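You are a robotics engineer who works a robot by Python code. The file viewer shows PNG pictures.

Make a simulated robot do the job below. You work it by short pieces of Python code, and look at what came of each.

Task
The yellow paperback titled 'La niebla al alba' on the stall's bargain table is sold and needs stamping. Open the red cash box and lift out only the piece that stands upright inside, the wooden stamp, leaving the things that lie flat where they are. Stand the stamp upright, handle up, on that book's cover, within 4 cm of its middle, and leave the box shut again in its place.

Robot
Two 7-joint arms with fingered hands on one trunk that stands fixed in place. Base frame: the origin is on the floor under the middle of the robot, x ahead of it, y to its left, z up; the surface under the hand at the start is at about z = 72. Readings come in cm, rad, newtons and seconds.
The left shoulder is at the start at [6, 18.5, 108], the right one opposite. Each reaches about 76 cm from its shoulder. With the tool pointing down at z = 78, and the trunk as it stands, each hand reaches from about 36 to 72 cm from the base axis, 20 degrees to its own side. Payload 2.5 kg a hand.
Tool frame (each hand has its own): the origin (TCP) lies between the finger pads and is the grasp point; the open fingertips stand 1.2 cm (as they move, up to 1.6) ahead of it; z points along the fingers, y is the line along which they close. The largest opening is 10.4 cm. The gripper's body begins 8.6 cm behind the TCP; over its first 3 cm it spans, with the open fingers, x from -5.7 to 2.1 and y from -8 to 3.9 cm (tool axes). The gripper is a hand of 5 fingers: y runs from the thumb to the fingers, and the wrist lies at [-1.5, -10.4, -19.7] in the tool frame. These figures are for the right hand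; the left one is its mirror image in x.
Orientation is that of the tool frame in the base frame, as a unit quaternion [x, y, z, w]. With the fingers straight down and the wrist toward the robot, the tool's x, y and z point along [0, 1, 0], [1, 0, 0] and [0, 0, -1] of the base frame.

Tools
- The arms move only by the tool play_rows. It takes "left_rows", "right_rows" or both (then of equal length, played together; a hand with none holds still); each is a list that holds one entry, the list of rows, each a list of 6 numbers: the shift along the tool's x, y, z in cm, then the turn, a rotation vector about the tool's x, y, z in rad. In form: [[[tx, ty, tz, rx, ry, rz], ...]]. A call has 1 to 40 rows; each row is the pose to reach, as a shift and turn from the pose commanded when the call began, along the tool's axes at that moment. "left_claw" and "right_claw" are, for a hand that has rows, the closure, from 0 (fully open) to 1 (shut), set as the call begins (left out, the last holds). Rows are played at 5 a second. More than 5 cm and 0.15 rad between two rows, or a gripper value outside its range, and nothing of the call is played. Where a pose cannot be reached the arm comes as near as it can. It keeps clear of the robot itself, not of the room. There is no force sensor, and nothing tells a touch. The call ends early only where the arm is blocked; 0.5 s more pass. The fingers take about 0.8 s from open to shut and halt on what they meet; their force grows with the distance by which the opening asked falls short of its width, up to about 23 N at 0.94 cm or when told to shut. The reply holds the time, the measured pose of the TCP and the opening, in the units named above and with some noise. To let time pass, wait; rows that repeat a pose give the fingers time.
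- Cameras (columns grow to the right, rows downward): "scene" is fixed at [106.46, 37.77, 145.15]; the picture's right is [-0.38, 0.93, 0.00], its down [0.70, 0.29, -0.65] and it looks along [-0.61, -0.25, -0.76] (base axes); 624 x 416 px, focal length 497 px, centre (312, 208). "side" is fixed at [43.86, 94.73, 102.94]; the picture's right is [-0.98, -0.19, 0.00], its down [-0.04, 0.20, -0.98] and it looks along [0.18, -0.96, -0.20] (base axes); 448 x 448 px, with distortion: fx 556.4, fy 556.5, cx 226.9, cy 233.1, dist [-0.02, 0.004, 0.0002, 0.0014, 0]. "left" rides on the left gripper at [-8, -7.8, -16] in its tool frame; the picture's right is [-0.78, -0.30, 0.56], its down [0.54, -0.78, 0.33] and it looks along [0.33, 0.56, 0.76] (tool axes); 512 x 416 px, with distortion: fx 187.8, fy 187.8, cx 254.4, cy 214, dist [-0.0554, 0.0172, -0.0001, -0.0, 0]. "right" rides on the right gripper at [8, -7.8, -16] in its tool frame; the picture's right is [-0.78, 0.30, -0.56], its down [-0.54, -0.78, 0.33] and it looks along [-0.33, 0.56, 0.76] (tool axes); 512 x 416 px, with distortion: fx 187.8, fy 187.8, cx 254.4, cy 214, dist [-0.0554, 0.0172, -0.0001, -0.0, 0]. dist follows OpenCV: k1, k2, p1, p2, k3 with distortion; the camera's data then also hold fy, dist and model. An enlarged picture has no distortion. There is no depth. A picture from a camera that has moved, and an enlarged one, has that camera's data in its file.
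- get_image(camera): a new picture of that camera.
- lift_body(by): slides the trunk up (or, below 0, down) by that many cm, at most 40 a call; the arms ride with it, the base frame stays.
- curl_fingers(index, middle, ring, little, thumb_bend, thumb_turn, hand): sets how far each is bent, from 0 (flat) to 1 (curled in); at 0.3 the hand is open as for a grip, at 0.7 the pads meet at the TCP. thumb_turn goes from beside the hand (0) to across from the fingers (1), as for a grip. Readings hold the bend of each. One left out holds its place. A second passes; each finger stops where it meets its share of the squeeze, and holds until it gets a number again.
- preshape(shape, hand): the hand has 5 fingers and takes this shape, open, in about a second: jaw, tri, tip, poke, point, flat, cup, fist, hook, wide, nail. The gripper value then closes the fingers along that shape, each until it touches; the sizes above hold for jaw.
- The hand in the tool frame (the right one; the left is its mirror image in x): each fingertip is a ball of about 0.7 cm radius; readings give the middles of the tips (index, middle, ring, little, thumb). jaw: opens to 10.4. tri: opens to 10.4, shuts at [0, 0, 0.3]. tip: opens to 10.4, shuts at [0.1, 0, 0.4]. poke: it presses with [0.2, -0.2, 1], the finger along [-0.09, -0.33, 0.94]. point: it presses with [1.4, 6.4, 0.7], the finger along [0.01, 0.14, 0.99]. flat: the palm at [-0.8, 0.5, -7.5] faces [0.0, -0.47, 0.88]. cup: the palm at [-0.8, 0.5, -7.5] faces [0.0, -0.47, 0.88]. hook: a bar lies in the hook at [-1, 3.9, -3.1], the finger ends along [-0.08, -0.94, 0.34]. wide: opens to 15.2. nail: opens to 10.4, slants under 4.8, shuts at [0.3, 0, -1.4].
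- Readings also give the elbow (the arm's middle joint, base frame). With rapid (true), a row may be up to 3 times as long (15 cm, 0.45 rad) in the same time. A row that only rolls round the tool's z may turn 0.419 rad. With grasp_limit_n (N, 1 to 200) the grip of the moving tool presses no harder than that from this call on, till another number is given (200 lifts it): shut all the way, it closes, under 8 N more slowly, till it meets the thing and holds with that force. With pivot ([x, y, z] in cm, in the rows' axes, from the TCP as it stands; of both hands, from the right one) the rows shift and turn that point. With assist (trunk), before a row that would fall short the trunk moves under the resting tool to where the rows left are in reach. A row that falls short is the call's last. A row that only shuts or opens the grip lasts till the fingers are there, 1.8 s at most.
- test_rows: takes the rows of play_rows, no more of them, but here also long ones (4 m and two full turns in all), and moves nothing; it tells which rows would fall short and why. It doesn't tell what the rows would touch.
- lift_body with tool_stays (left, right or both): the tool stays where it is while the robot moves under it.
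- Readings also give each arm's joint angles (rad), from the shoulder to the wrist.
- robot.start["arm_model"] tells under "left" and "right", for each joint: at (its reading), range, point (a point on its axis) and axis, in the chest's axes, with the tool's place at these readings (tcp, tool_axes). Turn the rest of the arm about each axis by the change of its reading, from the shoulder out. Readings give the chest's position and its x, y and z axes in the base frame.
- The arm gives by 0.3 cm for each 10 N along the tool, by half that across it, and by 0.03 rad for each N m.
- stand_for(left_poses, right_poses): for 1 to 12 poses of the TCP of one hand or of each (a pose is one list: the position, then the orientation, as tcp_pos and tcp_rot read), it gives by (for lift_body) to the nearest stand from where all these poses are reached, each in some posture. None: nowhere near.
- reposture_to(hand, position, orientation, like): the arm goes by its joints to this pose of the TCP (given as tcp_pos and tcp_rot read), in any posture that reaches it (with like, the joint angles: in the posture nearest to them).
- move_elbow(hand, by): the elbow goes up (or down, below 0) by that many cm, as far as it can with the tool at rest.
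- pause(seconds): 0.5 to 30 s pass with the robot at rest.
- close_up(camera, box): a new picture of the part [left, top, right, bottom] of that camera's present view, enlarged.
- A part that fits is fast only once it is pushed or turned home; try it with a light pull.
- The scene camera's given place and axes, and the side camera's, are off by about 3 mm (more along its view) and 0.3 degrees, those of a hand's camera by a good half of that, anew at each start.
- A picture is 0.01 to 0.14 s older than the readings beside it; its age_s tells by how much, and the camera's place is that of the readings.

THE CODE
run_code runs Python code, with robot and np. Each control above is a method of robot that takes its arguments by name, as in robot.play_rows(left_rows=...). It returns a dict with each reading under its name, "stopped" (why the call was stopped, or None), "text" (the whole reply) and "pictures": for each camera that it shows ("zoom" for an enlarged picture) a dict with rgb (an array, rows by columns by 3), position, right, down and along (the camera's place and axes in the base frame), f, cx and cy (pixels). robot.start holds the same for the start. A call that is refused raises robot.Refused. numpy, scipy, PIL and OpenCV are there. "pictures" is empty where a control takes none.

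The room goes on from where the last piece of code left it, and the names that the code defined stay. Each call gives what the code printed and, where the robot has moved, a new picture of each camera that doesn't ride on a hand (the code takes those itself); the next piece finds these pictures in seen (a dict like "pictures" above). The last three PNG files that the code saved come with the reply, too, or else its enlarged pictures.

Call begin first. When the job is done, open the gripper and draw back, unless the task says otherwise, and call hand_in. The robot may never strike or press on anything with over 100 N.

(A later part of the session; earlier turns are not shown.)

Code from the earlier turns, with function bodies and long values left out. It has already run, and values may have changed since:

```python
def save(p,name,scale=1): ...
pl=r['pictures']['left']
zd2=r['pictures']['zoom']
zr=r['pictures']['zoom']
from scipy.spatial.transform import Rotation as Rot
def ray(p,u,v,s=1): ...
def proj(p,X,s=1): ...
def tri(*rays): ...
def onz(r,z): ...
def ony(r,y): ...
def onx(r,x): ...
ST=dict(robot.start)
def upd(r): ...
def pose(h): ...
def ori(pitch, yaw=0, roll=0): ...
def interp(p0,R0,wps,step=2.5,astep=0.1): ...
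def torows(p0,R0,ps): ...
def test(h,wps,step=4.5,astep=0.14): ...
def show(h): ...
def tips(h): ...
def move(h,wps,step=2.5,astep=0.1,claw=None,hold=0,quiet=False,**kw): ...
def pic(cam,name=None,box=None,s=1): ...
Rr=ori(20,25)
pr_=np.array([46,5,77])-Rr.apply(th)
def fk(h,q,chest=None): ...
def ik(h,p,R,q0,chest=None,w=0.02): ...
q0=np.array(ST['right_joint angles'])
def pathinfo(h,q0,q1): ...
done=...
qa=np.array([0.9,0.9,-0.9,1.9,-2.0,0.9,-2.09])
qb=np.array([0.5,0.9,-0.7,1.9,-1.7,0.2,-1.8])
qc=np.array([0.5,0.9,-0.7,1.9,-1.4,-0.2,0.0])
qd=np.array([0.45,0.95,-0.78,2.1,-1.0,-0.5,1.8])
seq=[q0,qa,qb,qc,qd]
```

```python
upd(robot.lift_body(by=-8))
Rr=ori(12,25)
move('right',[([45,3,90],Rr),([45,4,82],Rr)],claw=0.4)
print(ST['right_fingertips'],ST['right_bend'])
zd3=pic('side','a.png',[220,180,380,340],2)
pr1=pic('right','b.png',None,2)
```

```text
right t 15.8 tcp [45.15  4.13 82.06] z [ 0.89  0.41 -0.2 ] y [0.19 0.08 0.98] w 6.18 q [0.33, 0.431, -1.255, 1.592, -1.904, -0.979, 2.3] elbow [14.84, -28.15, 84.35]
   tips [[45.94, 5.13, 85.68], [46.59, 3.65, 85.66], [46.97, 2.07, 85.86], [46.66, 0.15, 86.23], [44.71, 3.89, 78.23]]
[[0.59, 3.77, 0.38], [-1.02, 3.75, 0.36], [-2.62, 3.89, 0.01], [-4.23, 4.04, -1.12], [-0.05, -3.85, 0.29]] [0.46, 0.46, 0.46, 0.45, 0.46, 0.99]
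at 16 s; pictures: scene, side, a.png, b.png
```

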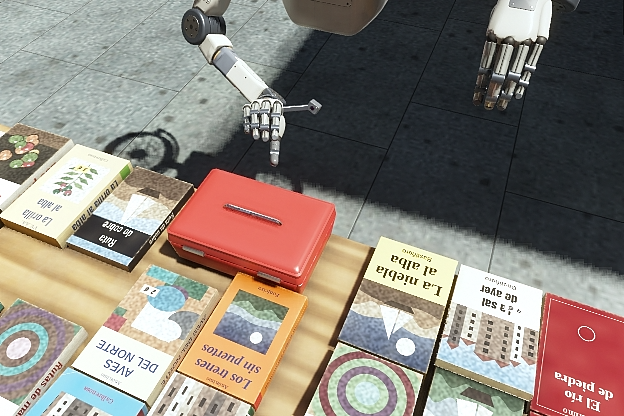

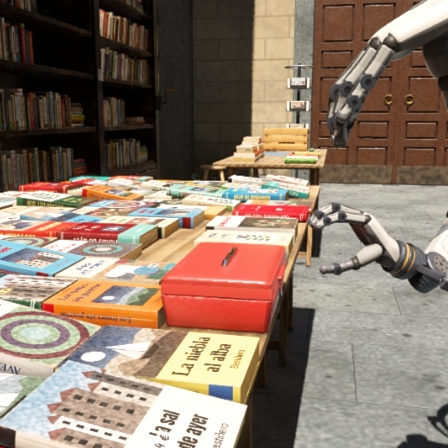

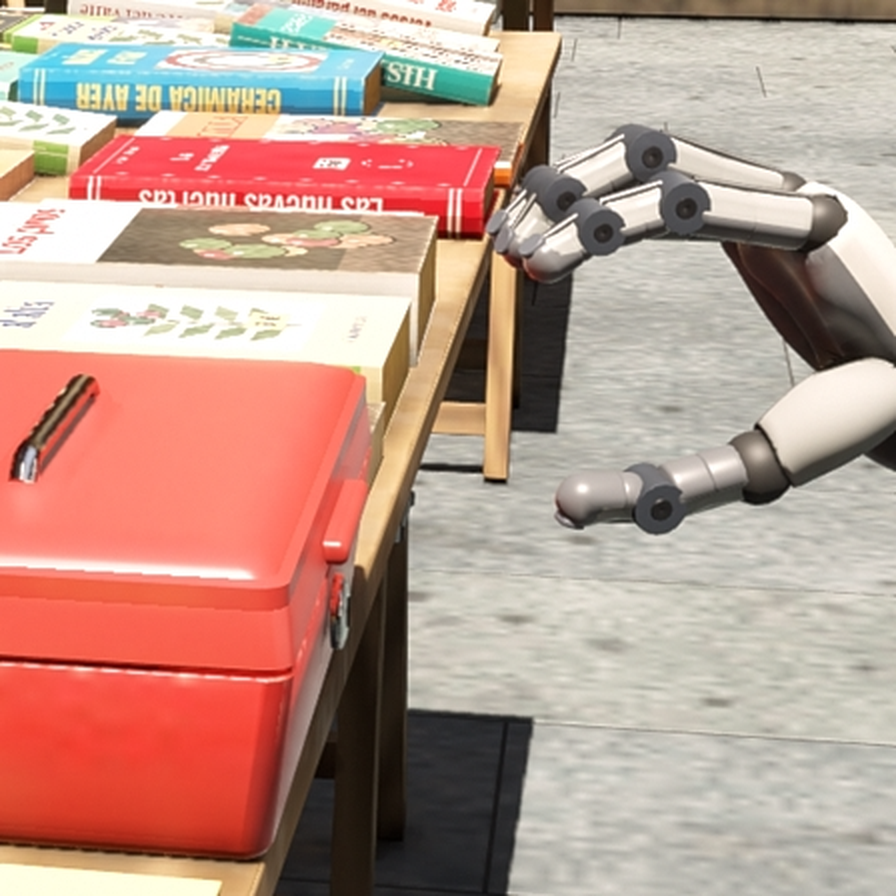

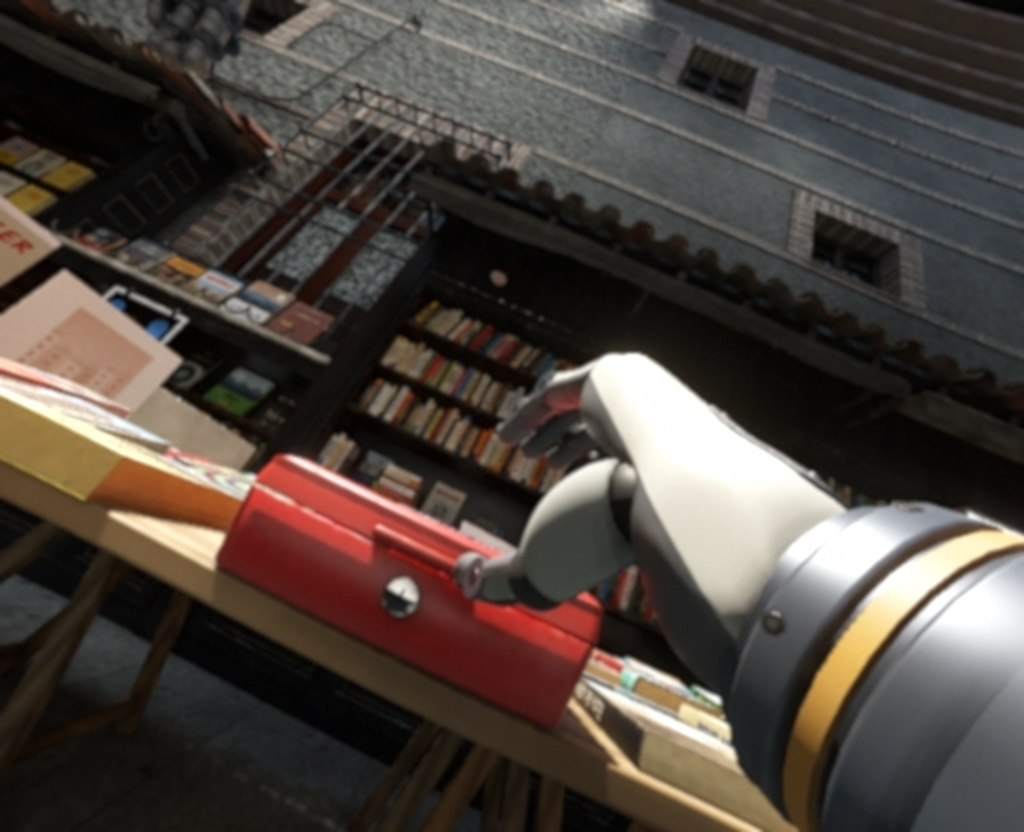

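```python
T=tips('right'); print(proj(zd3,T[4],2),proj(zd3,T[0],2))
print('thumb seen',ony(ray(zd3,581,500,2),T[4][1]),T[4]); print('index seen',ony(ray(zd3,545,260,2),T[0][1]),T[0])
zr2=pic('right','b.png',[100,210,310,380],2)
zs2=pic('scene','a.png',[220,90,330,200],1.5)
print(proj(zs2,T[4],1.5))
print('lock',tri(ray(pr1,400,597,2),ray(zd2,497,588,2),ray(pl,853,279,2)))
print('lipL',tri(ray(pr1,378,534,2),ray(zd2,495,467,2),ray(zr,375,537,2)))
```

```text
[577.36 495.32] [542.55 256.02]
thumb seen [44.6   3.89 78.09] [44.71  3.89 78.23]
index seen [45.87  5.13 85.56] [45.94  5.13 85.68]
[443.05 402.66]
lock (array([51.18,  7.16, 75.38]), array([0.12, 0.14, 0.13]))
lipL (array([51.17, 10.38, 78.06]), array([0.13, 0.17, 0.12]))
at 16 s; pictures: b.png, a.png
```

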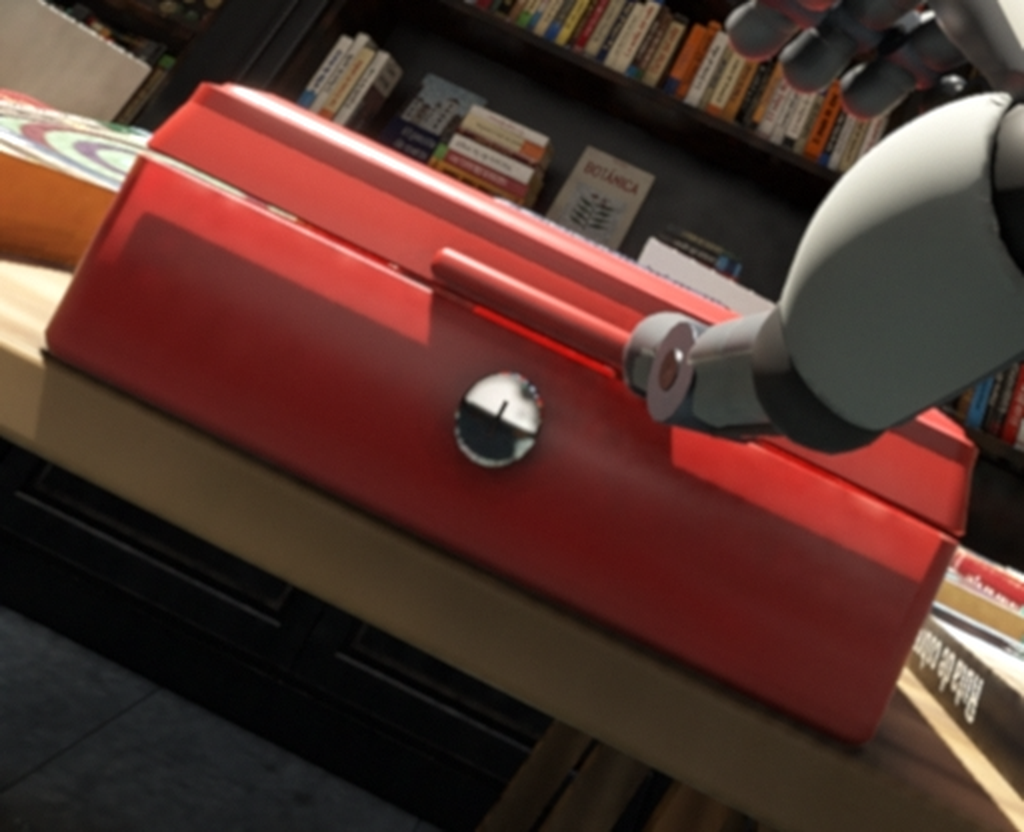

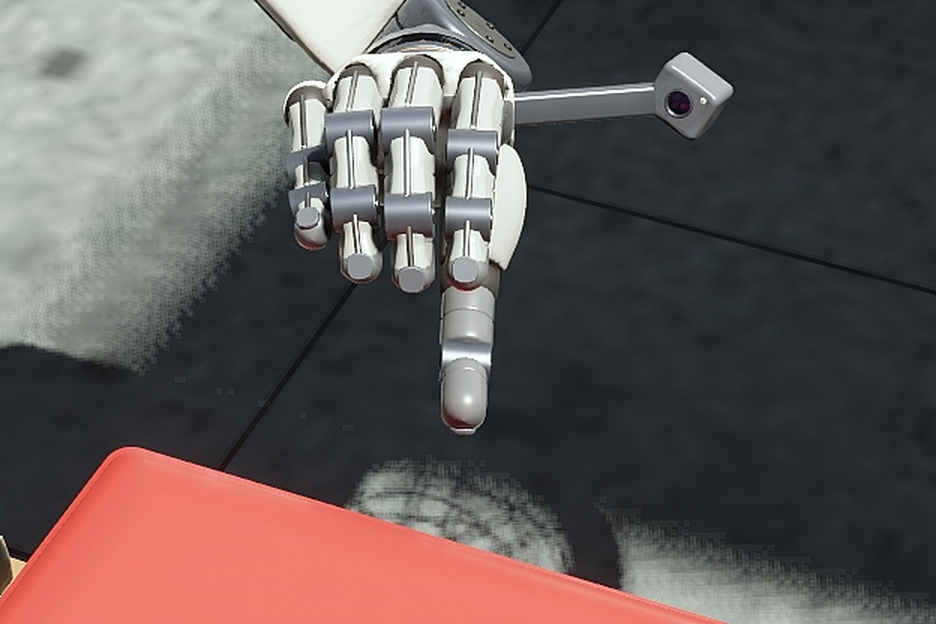

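```python
def thumb_pose(h,X,R):
    return (np.array(X,float)-R.apply(np.array(TH[h])),R)
TH={'right':np.array([-0.03,-3.85,0.3])}
move('right',[thumb_pose('right',[48.5,5.0,76.7],Rr)],step=1.5)
move('right',[thumb_pose('right',[50.5,5.0,76.7],Rr)],step=0.5)
zd4=pic('side','a.png',[250,245,325,320],2)
zr4=pic('right','b.png',[170,230,290,330],2)
```

```text
right t 16.8 tcp [48.85  5.2  80.41] z [ 0.89  0.41 -0.21] y [0.19 0.09 0.98] w 6.18 q [0.424, 0.34, -1.267, 1.381, -1.923, -0.97, 2.419] elbow [17.21, -25.66, 84.58]
   tips [[49.64, 6.25, 84.01], [50.3, 4.78, 84.01], [50.7, 3.2, 84.23], [50.41, 1.29, 84.62], [48.41, 4.91, 76.59]]
right t 18.1 tcp [51.13  5.14 80.49] z [ 0.89  0.41 -0.21] y [0.19 0.09 0.98] w 6.18 q [0.473, 0.311, -1.262, 1.306, -1.916, -0.956, 2.473] elbow [18.62, -25.01, 84.5]
   tips [[51.93, 6.16, 84.1], [52.59, 4.69, 84.08], [52.99, 3.1, 84.29], [52.69, 1.19, 84.66], [50.68, 4.88, 76.66]]
at 18 s; pictures: scene, side, a.png, b.png
```

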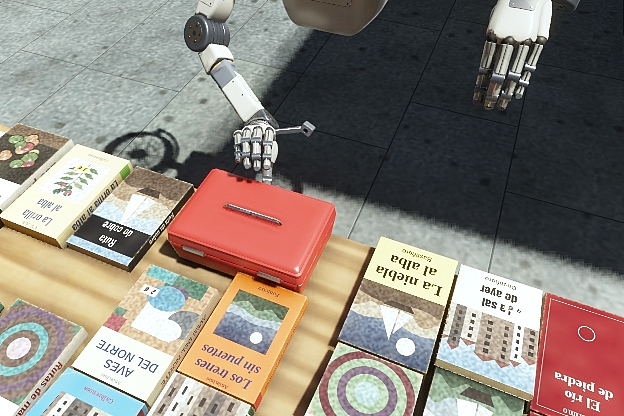

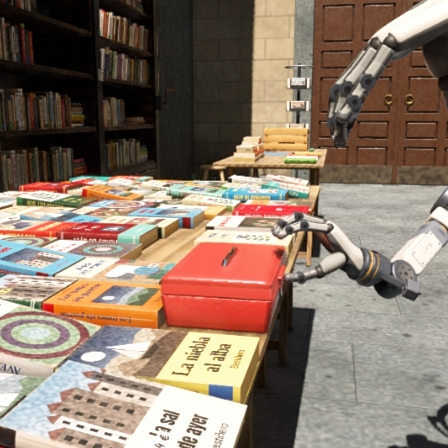

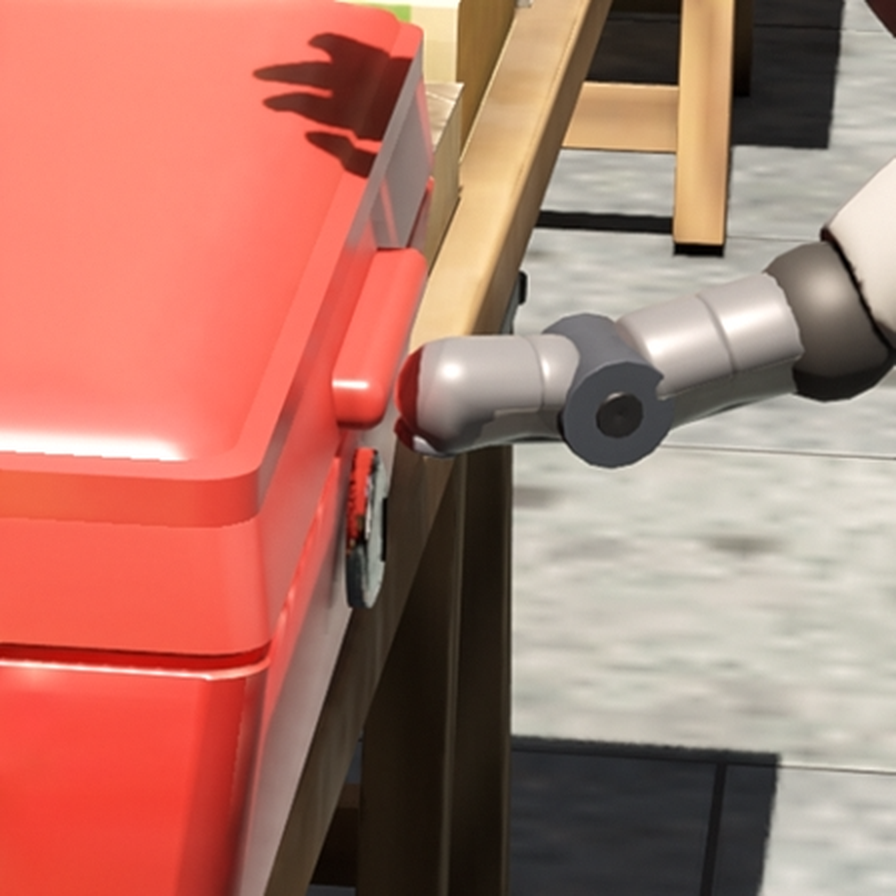

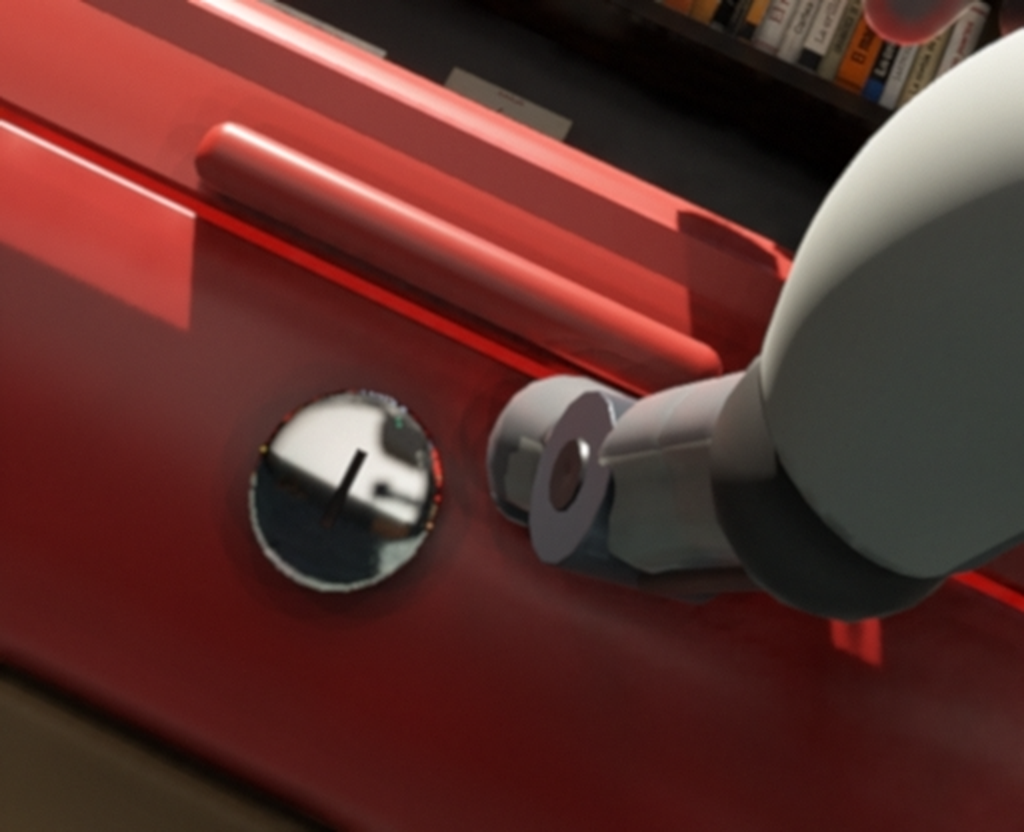

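```python
print('thumb seen',ony(ray(zd4,451,390,2),4.95), 'front',ony(ray(zd4,397,390,2),4.95), 'nail',ony(ray(zd4,395,428,2),4.95))
CMD={}
def sync(h,n=4):
    P=[];Q=[]
    for i in range(n):
        r=robot.get_image(camera='side')
        if h+'_tcp_pos' in r: upd(r)
        P.append(ST[h+'_tcp_pos']);Q.append(ST[h+'_tcp_rot'])
    CMD[h]=(np.mean(P,0),Rot.from_quat(Q).mean()); print(h,'sync',CMD[h][0],np.std(P,0))
sync('right',6)
```

```text
thumb seen [50.47  4.95 76.64] front [51.23  4.95 76.6 ] nail [51.24  4.95 76.04]
right sync [51.13  5.14 80.49] [0. 0. 0.]
at 18 s; pictures: none, as the robot has not moved
```

```python
CMD['right']=thumb_pose('right',[50.5,5.0,76.7],Rr)
def mv(h,wps,step=2.5,astep=0.1,claw=None,hold=0,quiet=False,**kw):
    p0,R0=CMD[h]; ps=interp(p0,R0,wps,step,astep); ps+= [ps[-1]]*hold
    while ps:
        p0,R0=CMD[h]; ch,ps=ps[:40],ps[40:]
        a={h+'_rows':[torows(p0,R0,ch)]}
        if claw is not None: a[h+'_claw']=claw
        r=upd(robot.play_rows(**a,**kw))
        CMD[h]=ch[-1]
        e=pose(h)[0]-ch[-1][0]
        if r['stopped'] or np.linalg.norm(e)>0.7:
            print('STOP',r['stopped'],'err',e); print(r['text']); show(h); CMD[h]=pose(h); return False
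    if not quiet: show(h); print('   err',e,'ang',round((pose(h)[1].inv()*CMD[h][1]).magnitude(),3))
    return True
H=np.array([68.03,77.36])
def lidpt(th,u,n,y):
    t=np.radians(th); return np.array([H[0]-u*np.cos(t)+n*np.sin(t),y,H[1]+u*np.sin(t)+n*np.cos(t)])
mv('right',[thumb_pose('right',[50.82,5.0,76.85],Rr)]+[thumb_pose('right',lidpt(t,17.2,-0.28,5.0),Rr) for t in np.arange(0,7.1,1)],step=0.5)
zd5=pic('side','a.png',[245,235,325,315],2)
```

```text
right t 20.3 tcp [51.4   5.16 82.92] z [ 0.89  0.41 -0.21] y [0.19 0.09 0.98] w 6.09 q [0.478, 0.34, -1.225, 1.41, -1.864, -0.894, 2.395] elbow [18.83, -25.63, 85.2]
   tips [[52.22, 6.18, 86.53], [52.88, 4.71, 86.5], [53.27, 3.13, 86.71], [52.98, 1.21, 87.09], [50.99, 4.9, 79.14]]
   err [ 0.03 -0.08 -0.09] ang 0.005
at 20 s; pictures: scene, side, a.png
```

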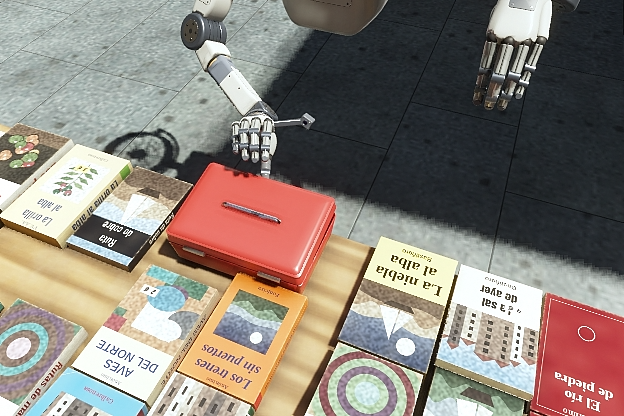

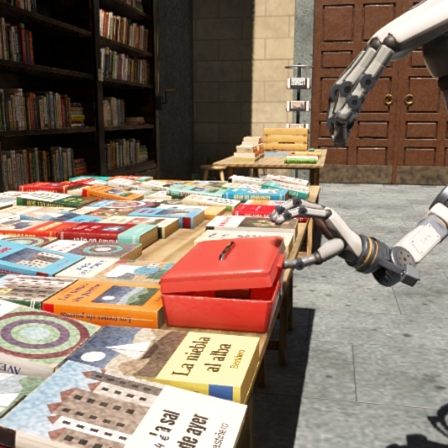

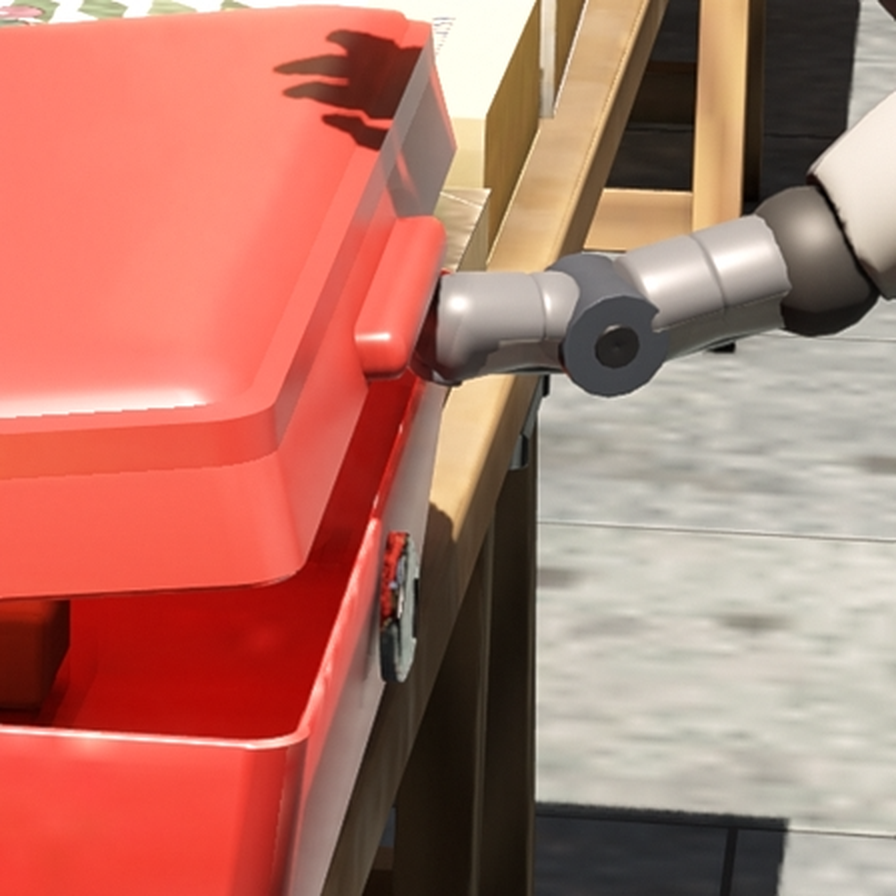

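```python
mv('right',[thumb_pose('right',lidpt(t,17.15,-0.28,5.0),ori(12+0.7*(t-7),25)) for t in np.arange(8.5,22.1,1.5)],step=0.8)
zd6=pic('side','a.png',[150,195,330,335],2)
zr6=pic('right','b.png',[60,170,330,400],2)
pl6=pic('left','c.png',[300,20,512,200],2)
```

```text
right t 22.8 tcp [53.21  5.49 87.19] z [ 0.83  0.39 -0.39] y [0.35 0.16 0.92] w 6.37 q [0.473, 0.368, -1.037, 1.688, -1.353, -0.586, 1.859] elbow [18.89, -26.66, 85.07]
   tips [[54.6, 6.78, 90.52], [55.26, 5.31, 90.5], [55.7, 3.75, 90.76], [55.49, 1.87, 91.33], [52.19, 5.06, 83.47]]
   err [ 0.11 -0.04 -0.01] ang 0.006
at 23 s; pictures: scene, side, a.png, b.png, c.png
```

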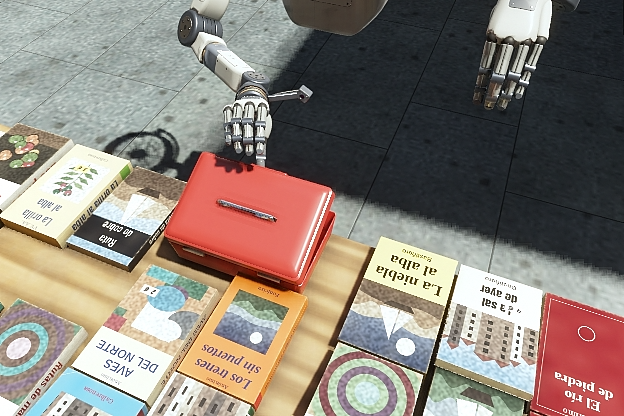

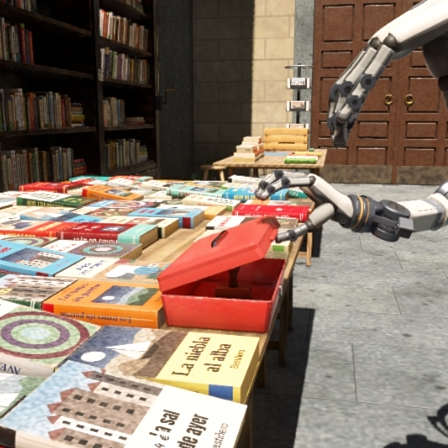

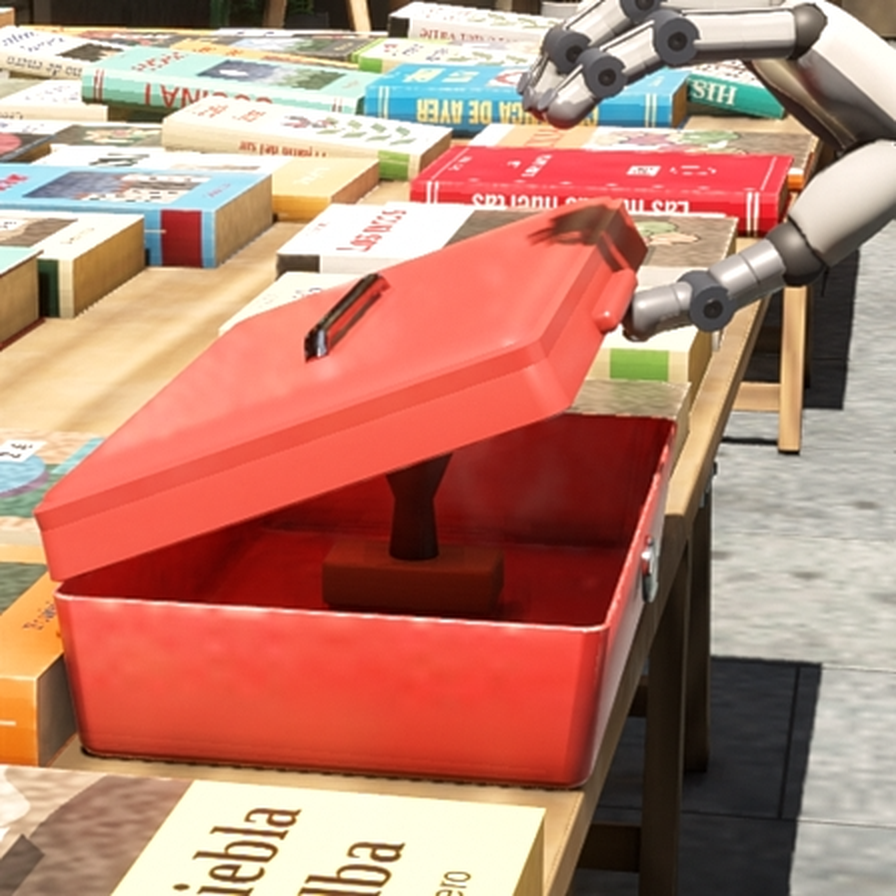

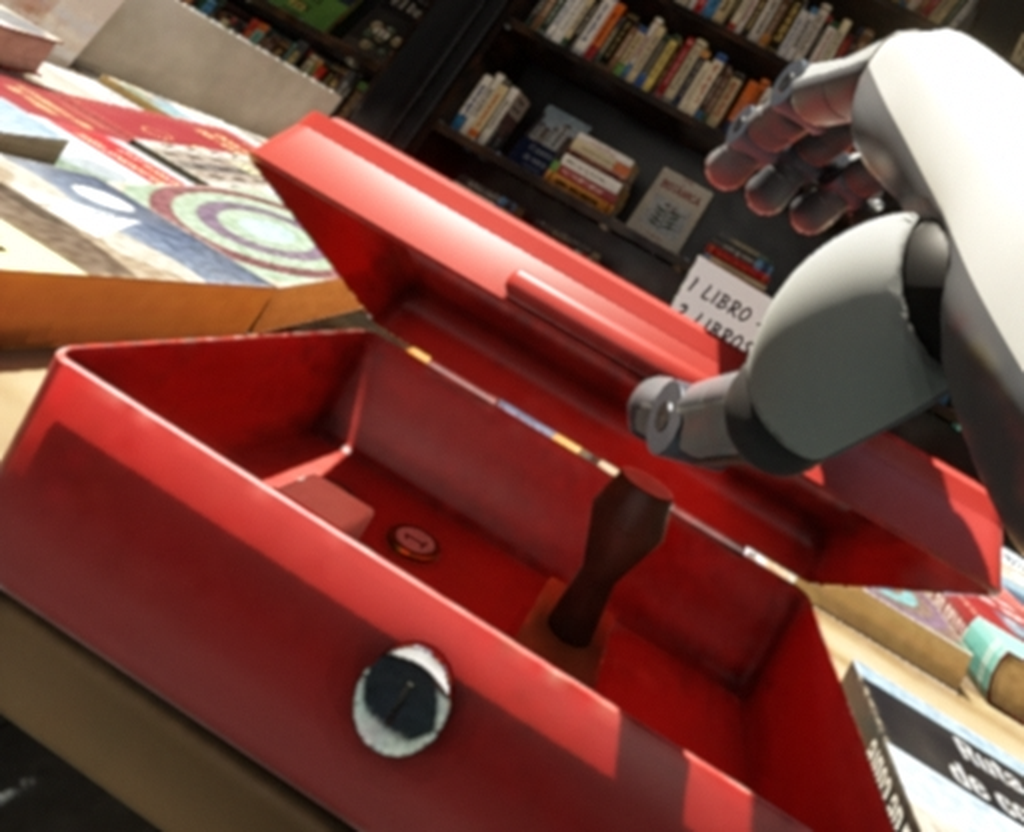

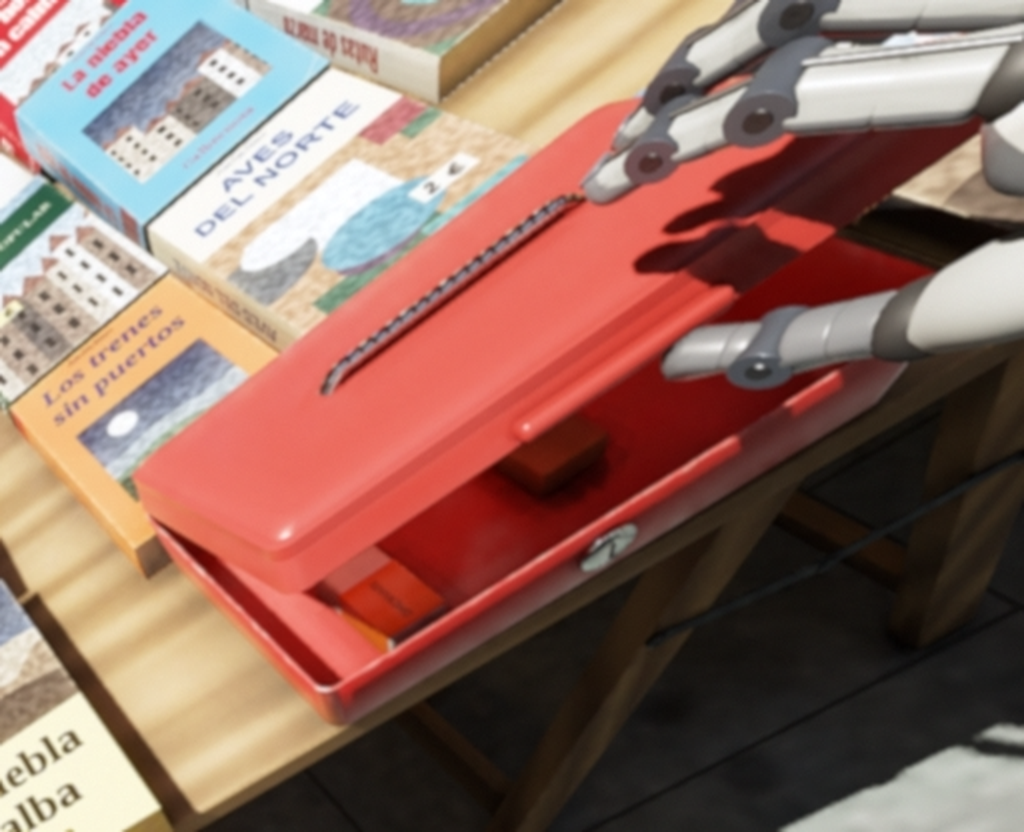

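```python
print('stamp neck bottom',tri(ray(zd6,414,553,2),ray(zr6,572,632,2)))
print('lid FL seam',ony(ray(zd6,569,408,2),19.3),'hinge',ony(ray(zd6,54,586,2),19.3),'box FL',ony(ray(zd6,607,627,2),19.3),'box bottom',ony(ray(zd6,580,788,2),19.0))
CMD['left']=pose('left')
TH['left']=np.array([0.03,-3.85,0.3])
Rl=ori(20,-20)
tin=lidpt(22,13.5,-1.3,15.5); d=Rl.apply([0,0,1]); print(tin,d)
dd=np.array([np.cos(np.radians(20)),-np.sin(np.radians(20)),-0.15])
wp=[([44,28,95],ori(45,-15)),thumb_pose('left',tin-7*dd,Rl)]
test('left',wp+[thumb_pose('left',tin,Rl)])
```

```text
stamp neck bottom (array([59.97,  3.98, 74.5 ]), array([0.18, 0.18]))
lid FL seam [52.77 19.3  83.67] hinge [68.05 19.3  77.5 ] box FL [51.58 19.3  77.27] box bottom [52.32 19.   72.2 ]
[55.03 15.5  81.21] [ 0.88 -0.32 -0.34]
12 every row is in reach
left fingertips at the last pose, as now bent (base frame): [[57.8, 13.8, 90.3], [58.5, 15.3, 90.4], [58.8, 17.0, 90.6], [57.5, 19.1, 91.0], [54.2, 15.7, 79.3]]
at 23 s; pictures: scene, side
```

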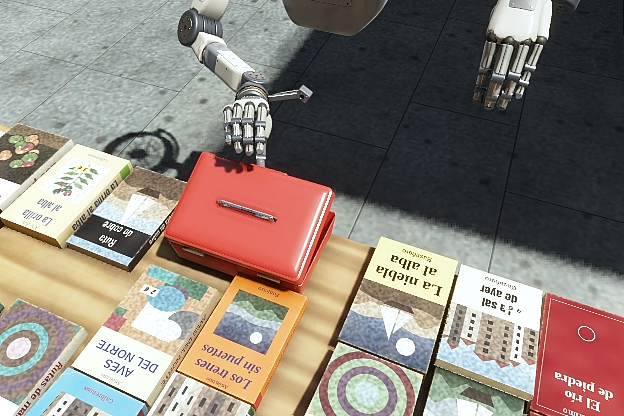

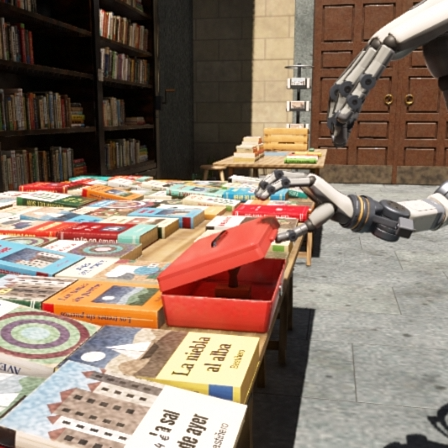

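```python
mv('left',wp,claw=0.4)
print(ST['left_fingertips'])
zd7=pic('side','a.png',[190,170,380,330],2)
```

```text
left t 26.4 tcp [49.33 17.64 85.99] z [ 0.88 -0.32 -0.34] y [ 0.32 -0.12  0.94] w 6.47 q [-0.154, 0.058, 0.25, 1.854, 1.988, -0.579, -1.765] elbow [4.06, 20.22, 81.06]
   tips [[50.71, 16.45, 89.48], [51.31, 18.03, 89.53], [51.45, 19.67, 89.66], [51.05, 21.54, 90.21], [48.39, 18.1, 82.29]]
   err [-0.08  0.13  0.01] ang 0.003
[[-0.64, 3.86, 0.41], [1.05, 3.91, 0.42], [2.64, 3.89, -0.03], [4.26, 4.06, -1.17], [0.1, -3.83, 0.28]]
at 26 s; pictures: scene, side, a.png
```

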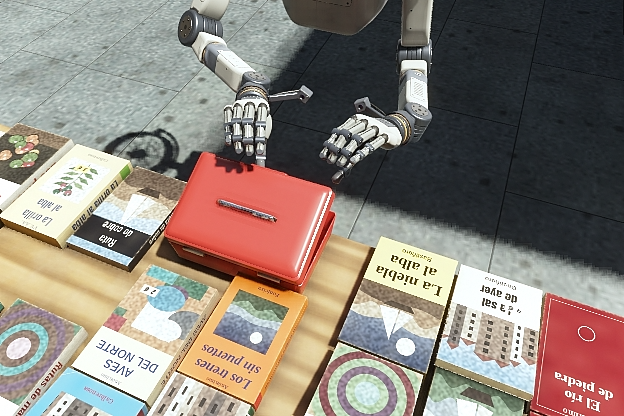

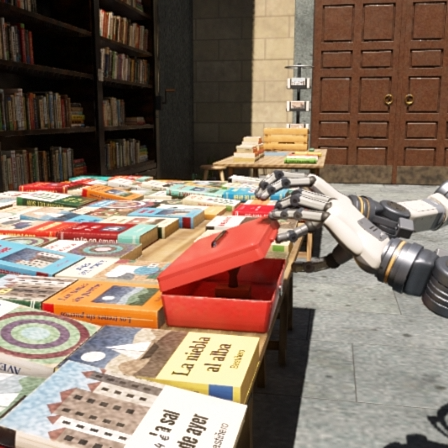

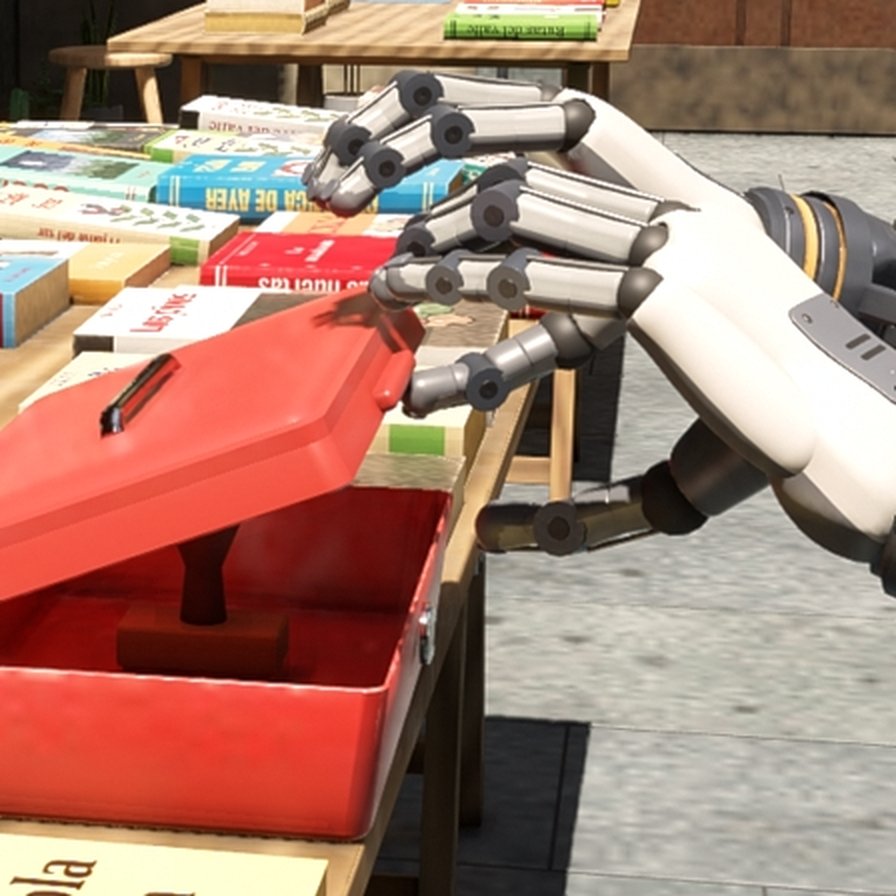

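```python
tin=lidpt(22,12.6,-1.3,15.3)
mv('left',[thumb_pose('left',tin,Rl)],step=1.0)
zd8=pic('side','a.png',[170,170,360,330],2)
mv('left',[thumb_pose('left',lidpt(t,12.6,n,15.3),ori(20+(t-22)*0.8,-20)) for t,n in [(22,-0.8),(22,-0.3),(24,-0.2),(26,-0.2),(28,-0.2)]],step=0.6)
zd9=pic('side','b.png',[170,170,360,330],2)
zl9=pic('left','c.png',[180,130,460,380],2)
```

```text
left t 28.5 tcp [56.78 14.87 84.54] z [ 0.88 -0.32 -0.34] y [ 0.32 -0.12  0.94] w 6.47 q [0.101, 0.054, 0.136, 1.545, 2.073, -0.524, -1.941] elbow [10.94, 20.15, 81.49]
   tips [[58.16, 13.68, 88.03], [58.76, 15.26, 88.07], [58.91, 16.9, 88.21], [58.51, 18.77, 88.76], [55.83, 15.32, 80.84]]
   err [-0.04 -0.05 -0.06] ang 0.002
left t 30.0 tcp [57.97 14.71 86.67] z [ 0.85 -0.31 -0.42] y [ 0.4  -0.14  0.91] w 6.45 q [0.141, 0.251, -0.054, 1.639, 1.93, -0.274, -1.609] elbow [11.8, 25.03, 82.35]
   tips [[59.63, 13.44, 90.0], [60.23, 15.01, 90.04], [60.39, 16.65, 90.21], [60.04, 18.5, 90.83], [56.58, 15.22, 82.92]]
   err [-0.09 -0.1  -0.05] ang 0.003
at 30 s; pictures: scene, side, a.png, b.png, c.png
```

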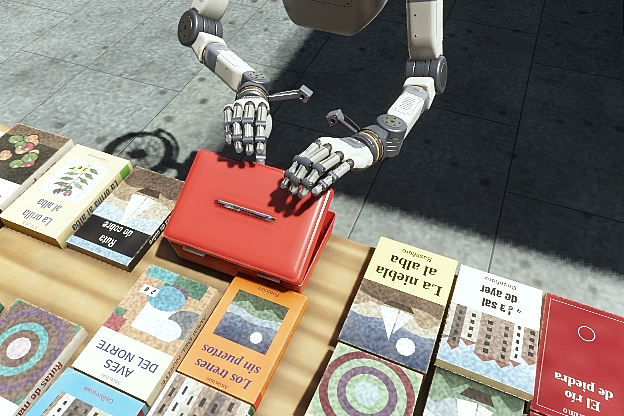

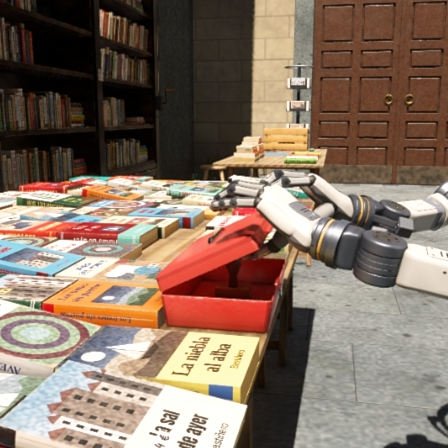

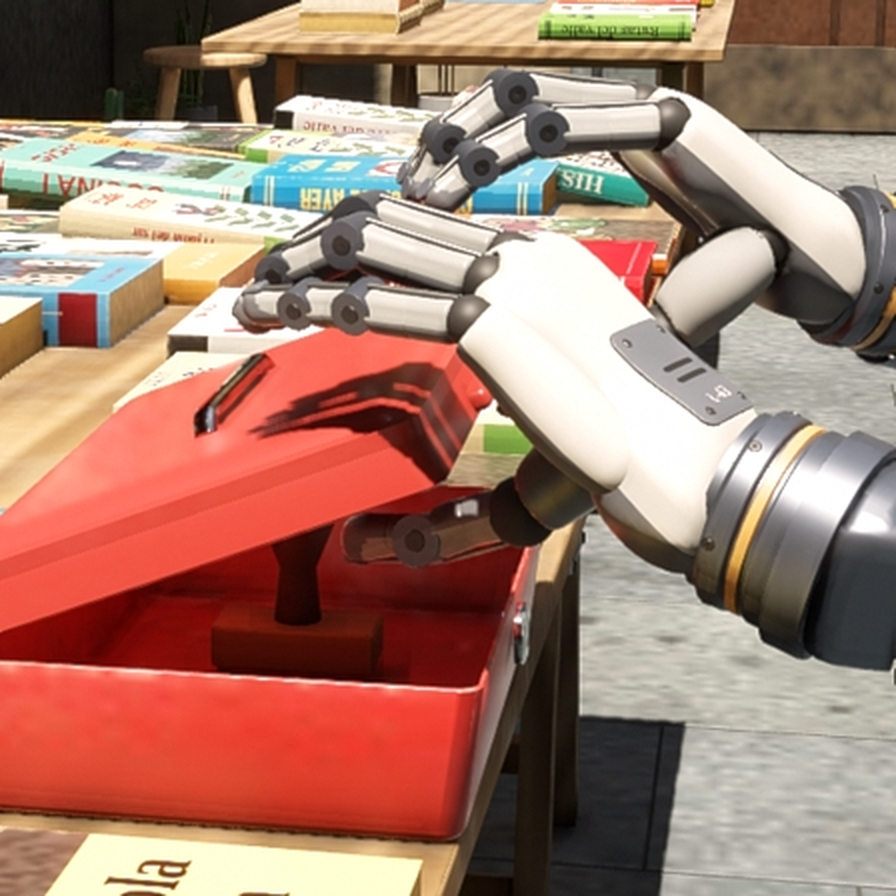

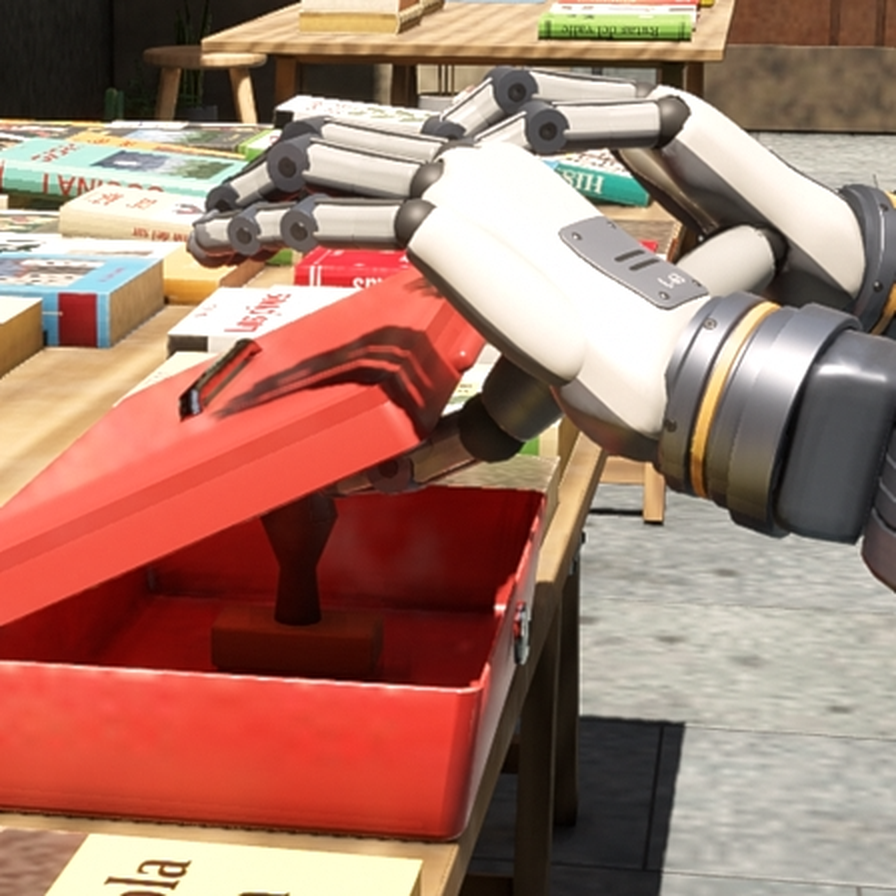

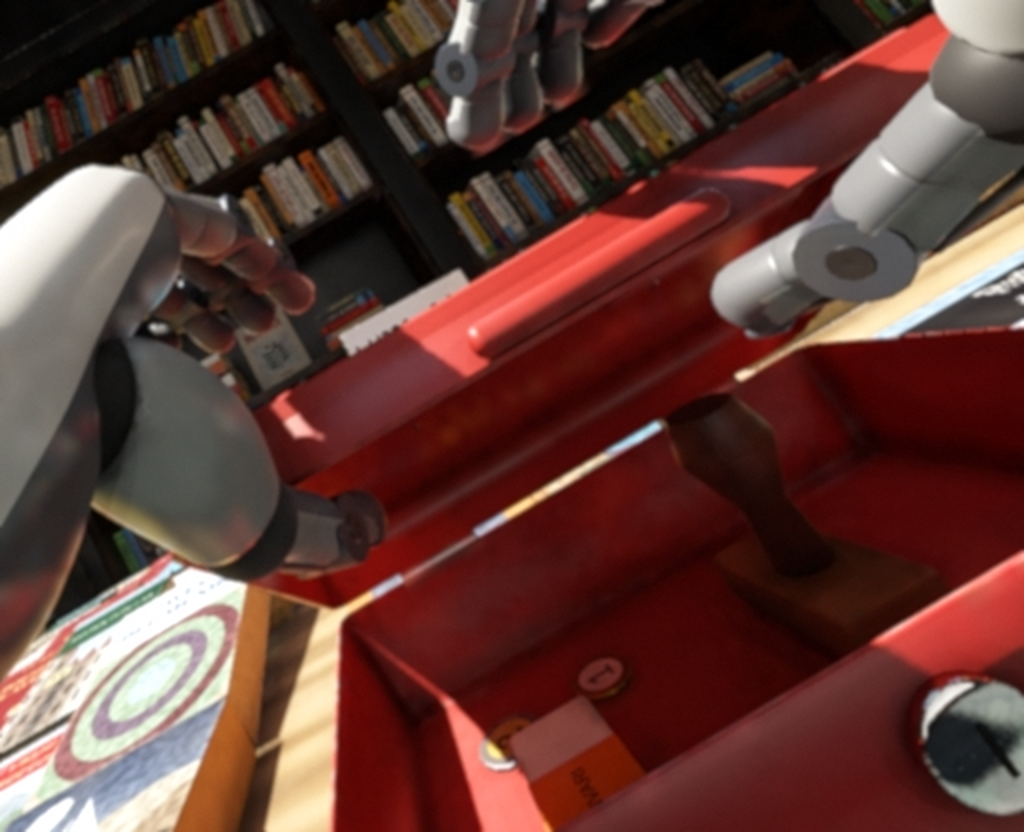

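```python
print('lid FL seam',ony(ray(zd9,425,440,2),19.3))
pR,RR=CMD['right']; RIGHT_HANDOVER=(pR.copy(),RR)
mv('right',[(pR+[-5,-2.5,0.5],RR),(pR+[-9,-12,2],RR)],step=2)
def lpose(t,u=12.6,n=-0.2,y=15.3):
    psi=np.interp(t,[22,28,60,90,110],[20,24.8,50,68,70]); yaw=np.interp(t,[22,28,60,110],[-20,-20,-10,-3])
    return thumb_pose('left',lidpt(t,u,n,y),ori(psi,yaw))
test('left',[lpose(t) for t in range(30,111,5)])
mv('left',[lpose(t) for t in range(30,61,3)],step=1.2)
zd10=pic('side','a.png',[120,130,340,340],2)
```

```text
lid FL seam [53.38 19.3  84.9 ]
right t 32.3 tcp [44.17 -6.51 89.06] z [ 0.83  0.39 -0.39] y [0.35 0.16 0.92] w 6.08 q [0.195, 0.915, -0.948, 2.182, -1.422, -0.686, 2.033] elbow [10.73, -39.05, 90.51]
   tips [[45.56, -5.22, 92.39], [46.22, -6.69, 92.38], [46.66, -8.25, 92.64], [46.45, -10.13, 93.21], [43.11, -7.05, 85.29]]
   err [ 0.07 -0.04 -0.14] ang 0.005
17 every row is in reach
left fingertips at the last pose, as now bent (base frame): [[79.3, 14.4, 91.8], [79.5, 16.1, 91.9], [79.5, 17.7, 92.3], [79.3, 19.3, 93.5], [72.1, 15.4, 89.3]]
left t 35.4 tcp [64.27 14.8  90.82] z [ 0.63 -0.12 -0.76] y [ 0.75 -0.13  0.64] w 6.52 q [0.545, 0.054, 0.0, 1.637, 0.279, -0.85, -0.185] elbow [21.79, 20.13, 85.7]
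   tips [[67.32, 13.61, 93.0], [67.67, 15.26, 93.02], [67.65, 16.88, 93.34], [67.34, 18.59, 94.32], [61.57, 15.29, 88.05]]
   err [ 0.    0.01 -0.06] ang 0.005
at 35 s; pictures: scene, side, a.png
```

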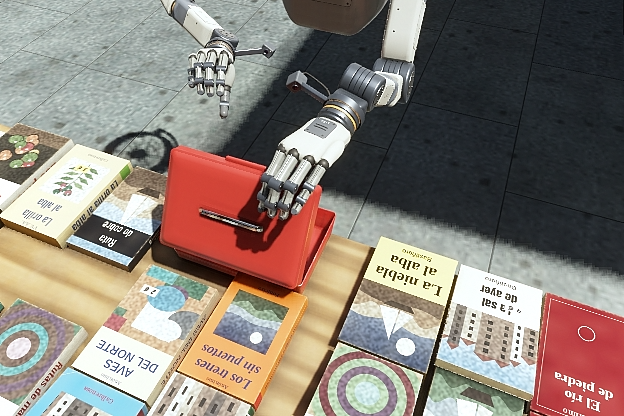

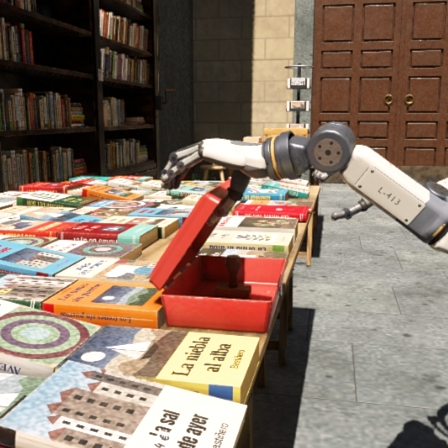

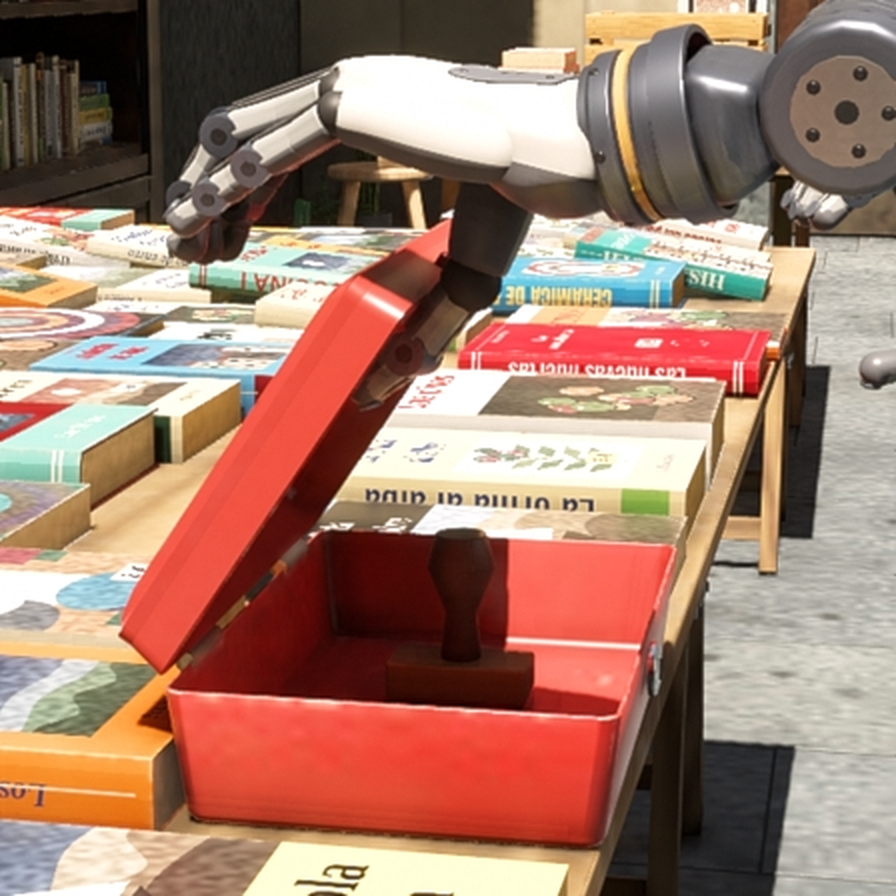

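```python
print('lid FL seam',ony(ray(zd10,410,303,2),19.3),'rear seam',ony(ray(zd10,163,672,2),19.3))
H=np.array([68.3,77.4])
def setclaw(h,c): TH[h]=np.array([0.0,-(10.4*(1-c)/2+0.73),0.3])
for c,t in [(0.45,61),(0.5,63),(0.55,65),(0.6,67),(0.65,69)]:
    setclaw('left',c); mv('left',[lpose(t,12.7,0.0)],step=0.6,claw=c,quiet=True)
show('left')
zd11=pic('side','a.png',[100,130,320,340],2)
mv('left',[lpose(t,12.7,0.2) for t in range(71,82,2)],step=0.8)
zd12=pic('side','b.png',[100,130,320,340],2)
```

```text
lid FL seam [59.01 19.3  91.68] rear seam [68.19 19.3  77.92]
left t 38.8 tcp [65.62 14.93 90.98] z [ 0.56 -0.09 -0.82] y [ 0.81 -0.13  0.57] w 3.34 q [0.654, 0.152, -0.126, 1.543, 0.251, -0.92, -0.012] elbow [23.97, 22.26, 88.15]
   tips [[67.19, 14.01, 91.87], [67.75, 15.68, 92.08], [67.93, 17.35, 92.26], [67.76, 19.0, 93.43], [64.69, 15.01, 90.52]]
left t 40.8 tcp [68.46 14.98 91.45] z [ 0.46 -0.05 -0.89] y [ 0.88 -0.11  0.46] w 3.73 q [0.873, 0.197, -0.265, 1.297, 0.271, -0.986, 0.105] elbow [27.72, 23.2, 92.47]
   tips [[70.8, 14.09, 92.24], [70.96, 15.8, 92.19], [71.09, 17.34, 92.7], [70.74, 18.97, 93.78], [66.35, 15.26, 89.95]]
   err [-0.16 -0.06  0.04] ang 0.004
at 41 s; pictures: scene, side, a.png, b.png
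```

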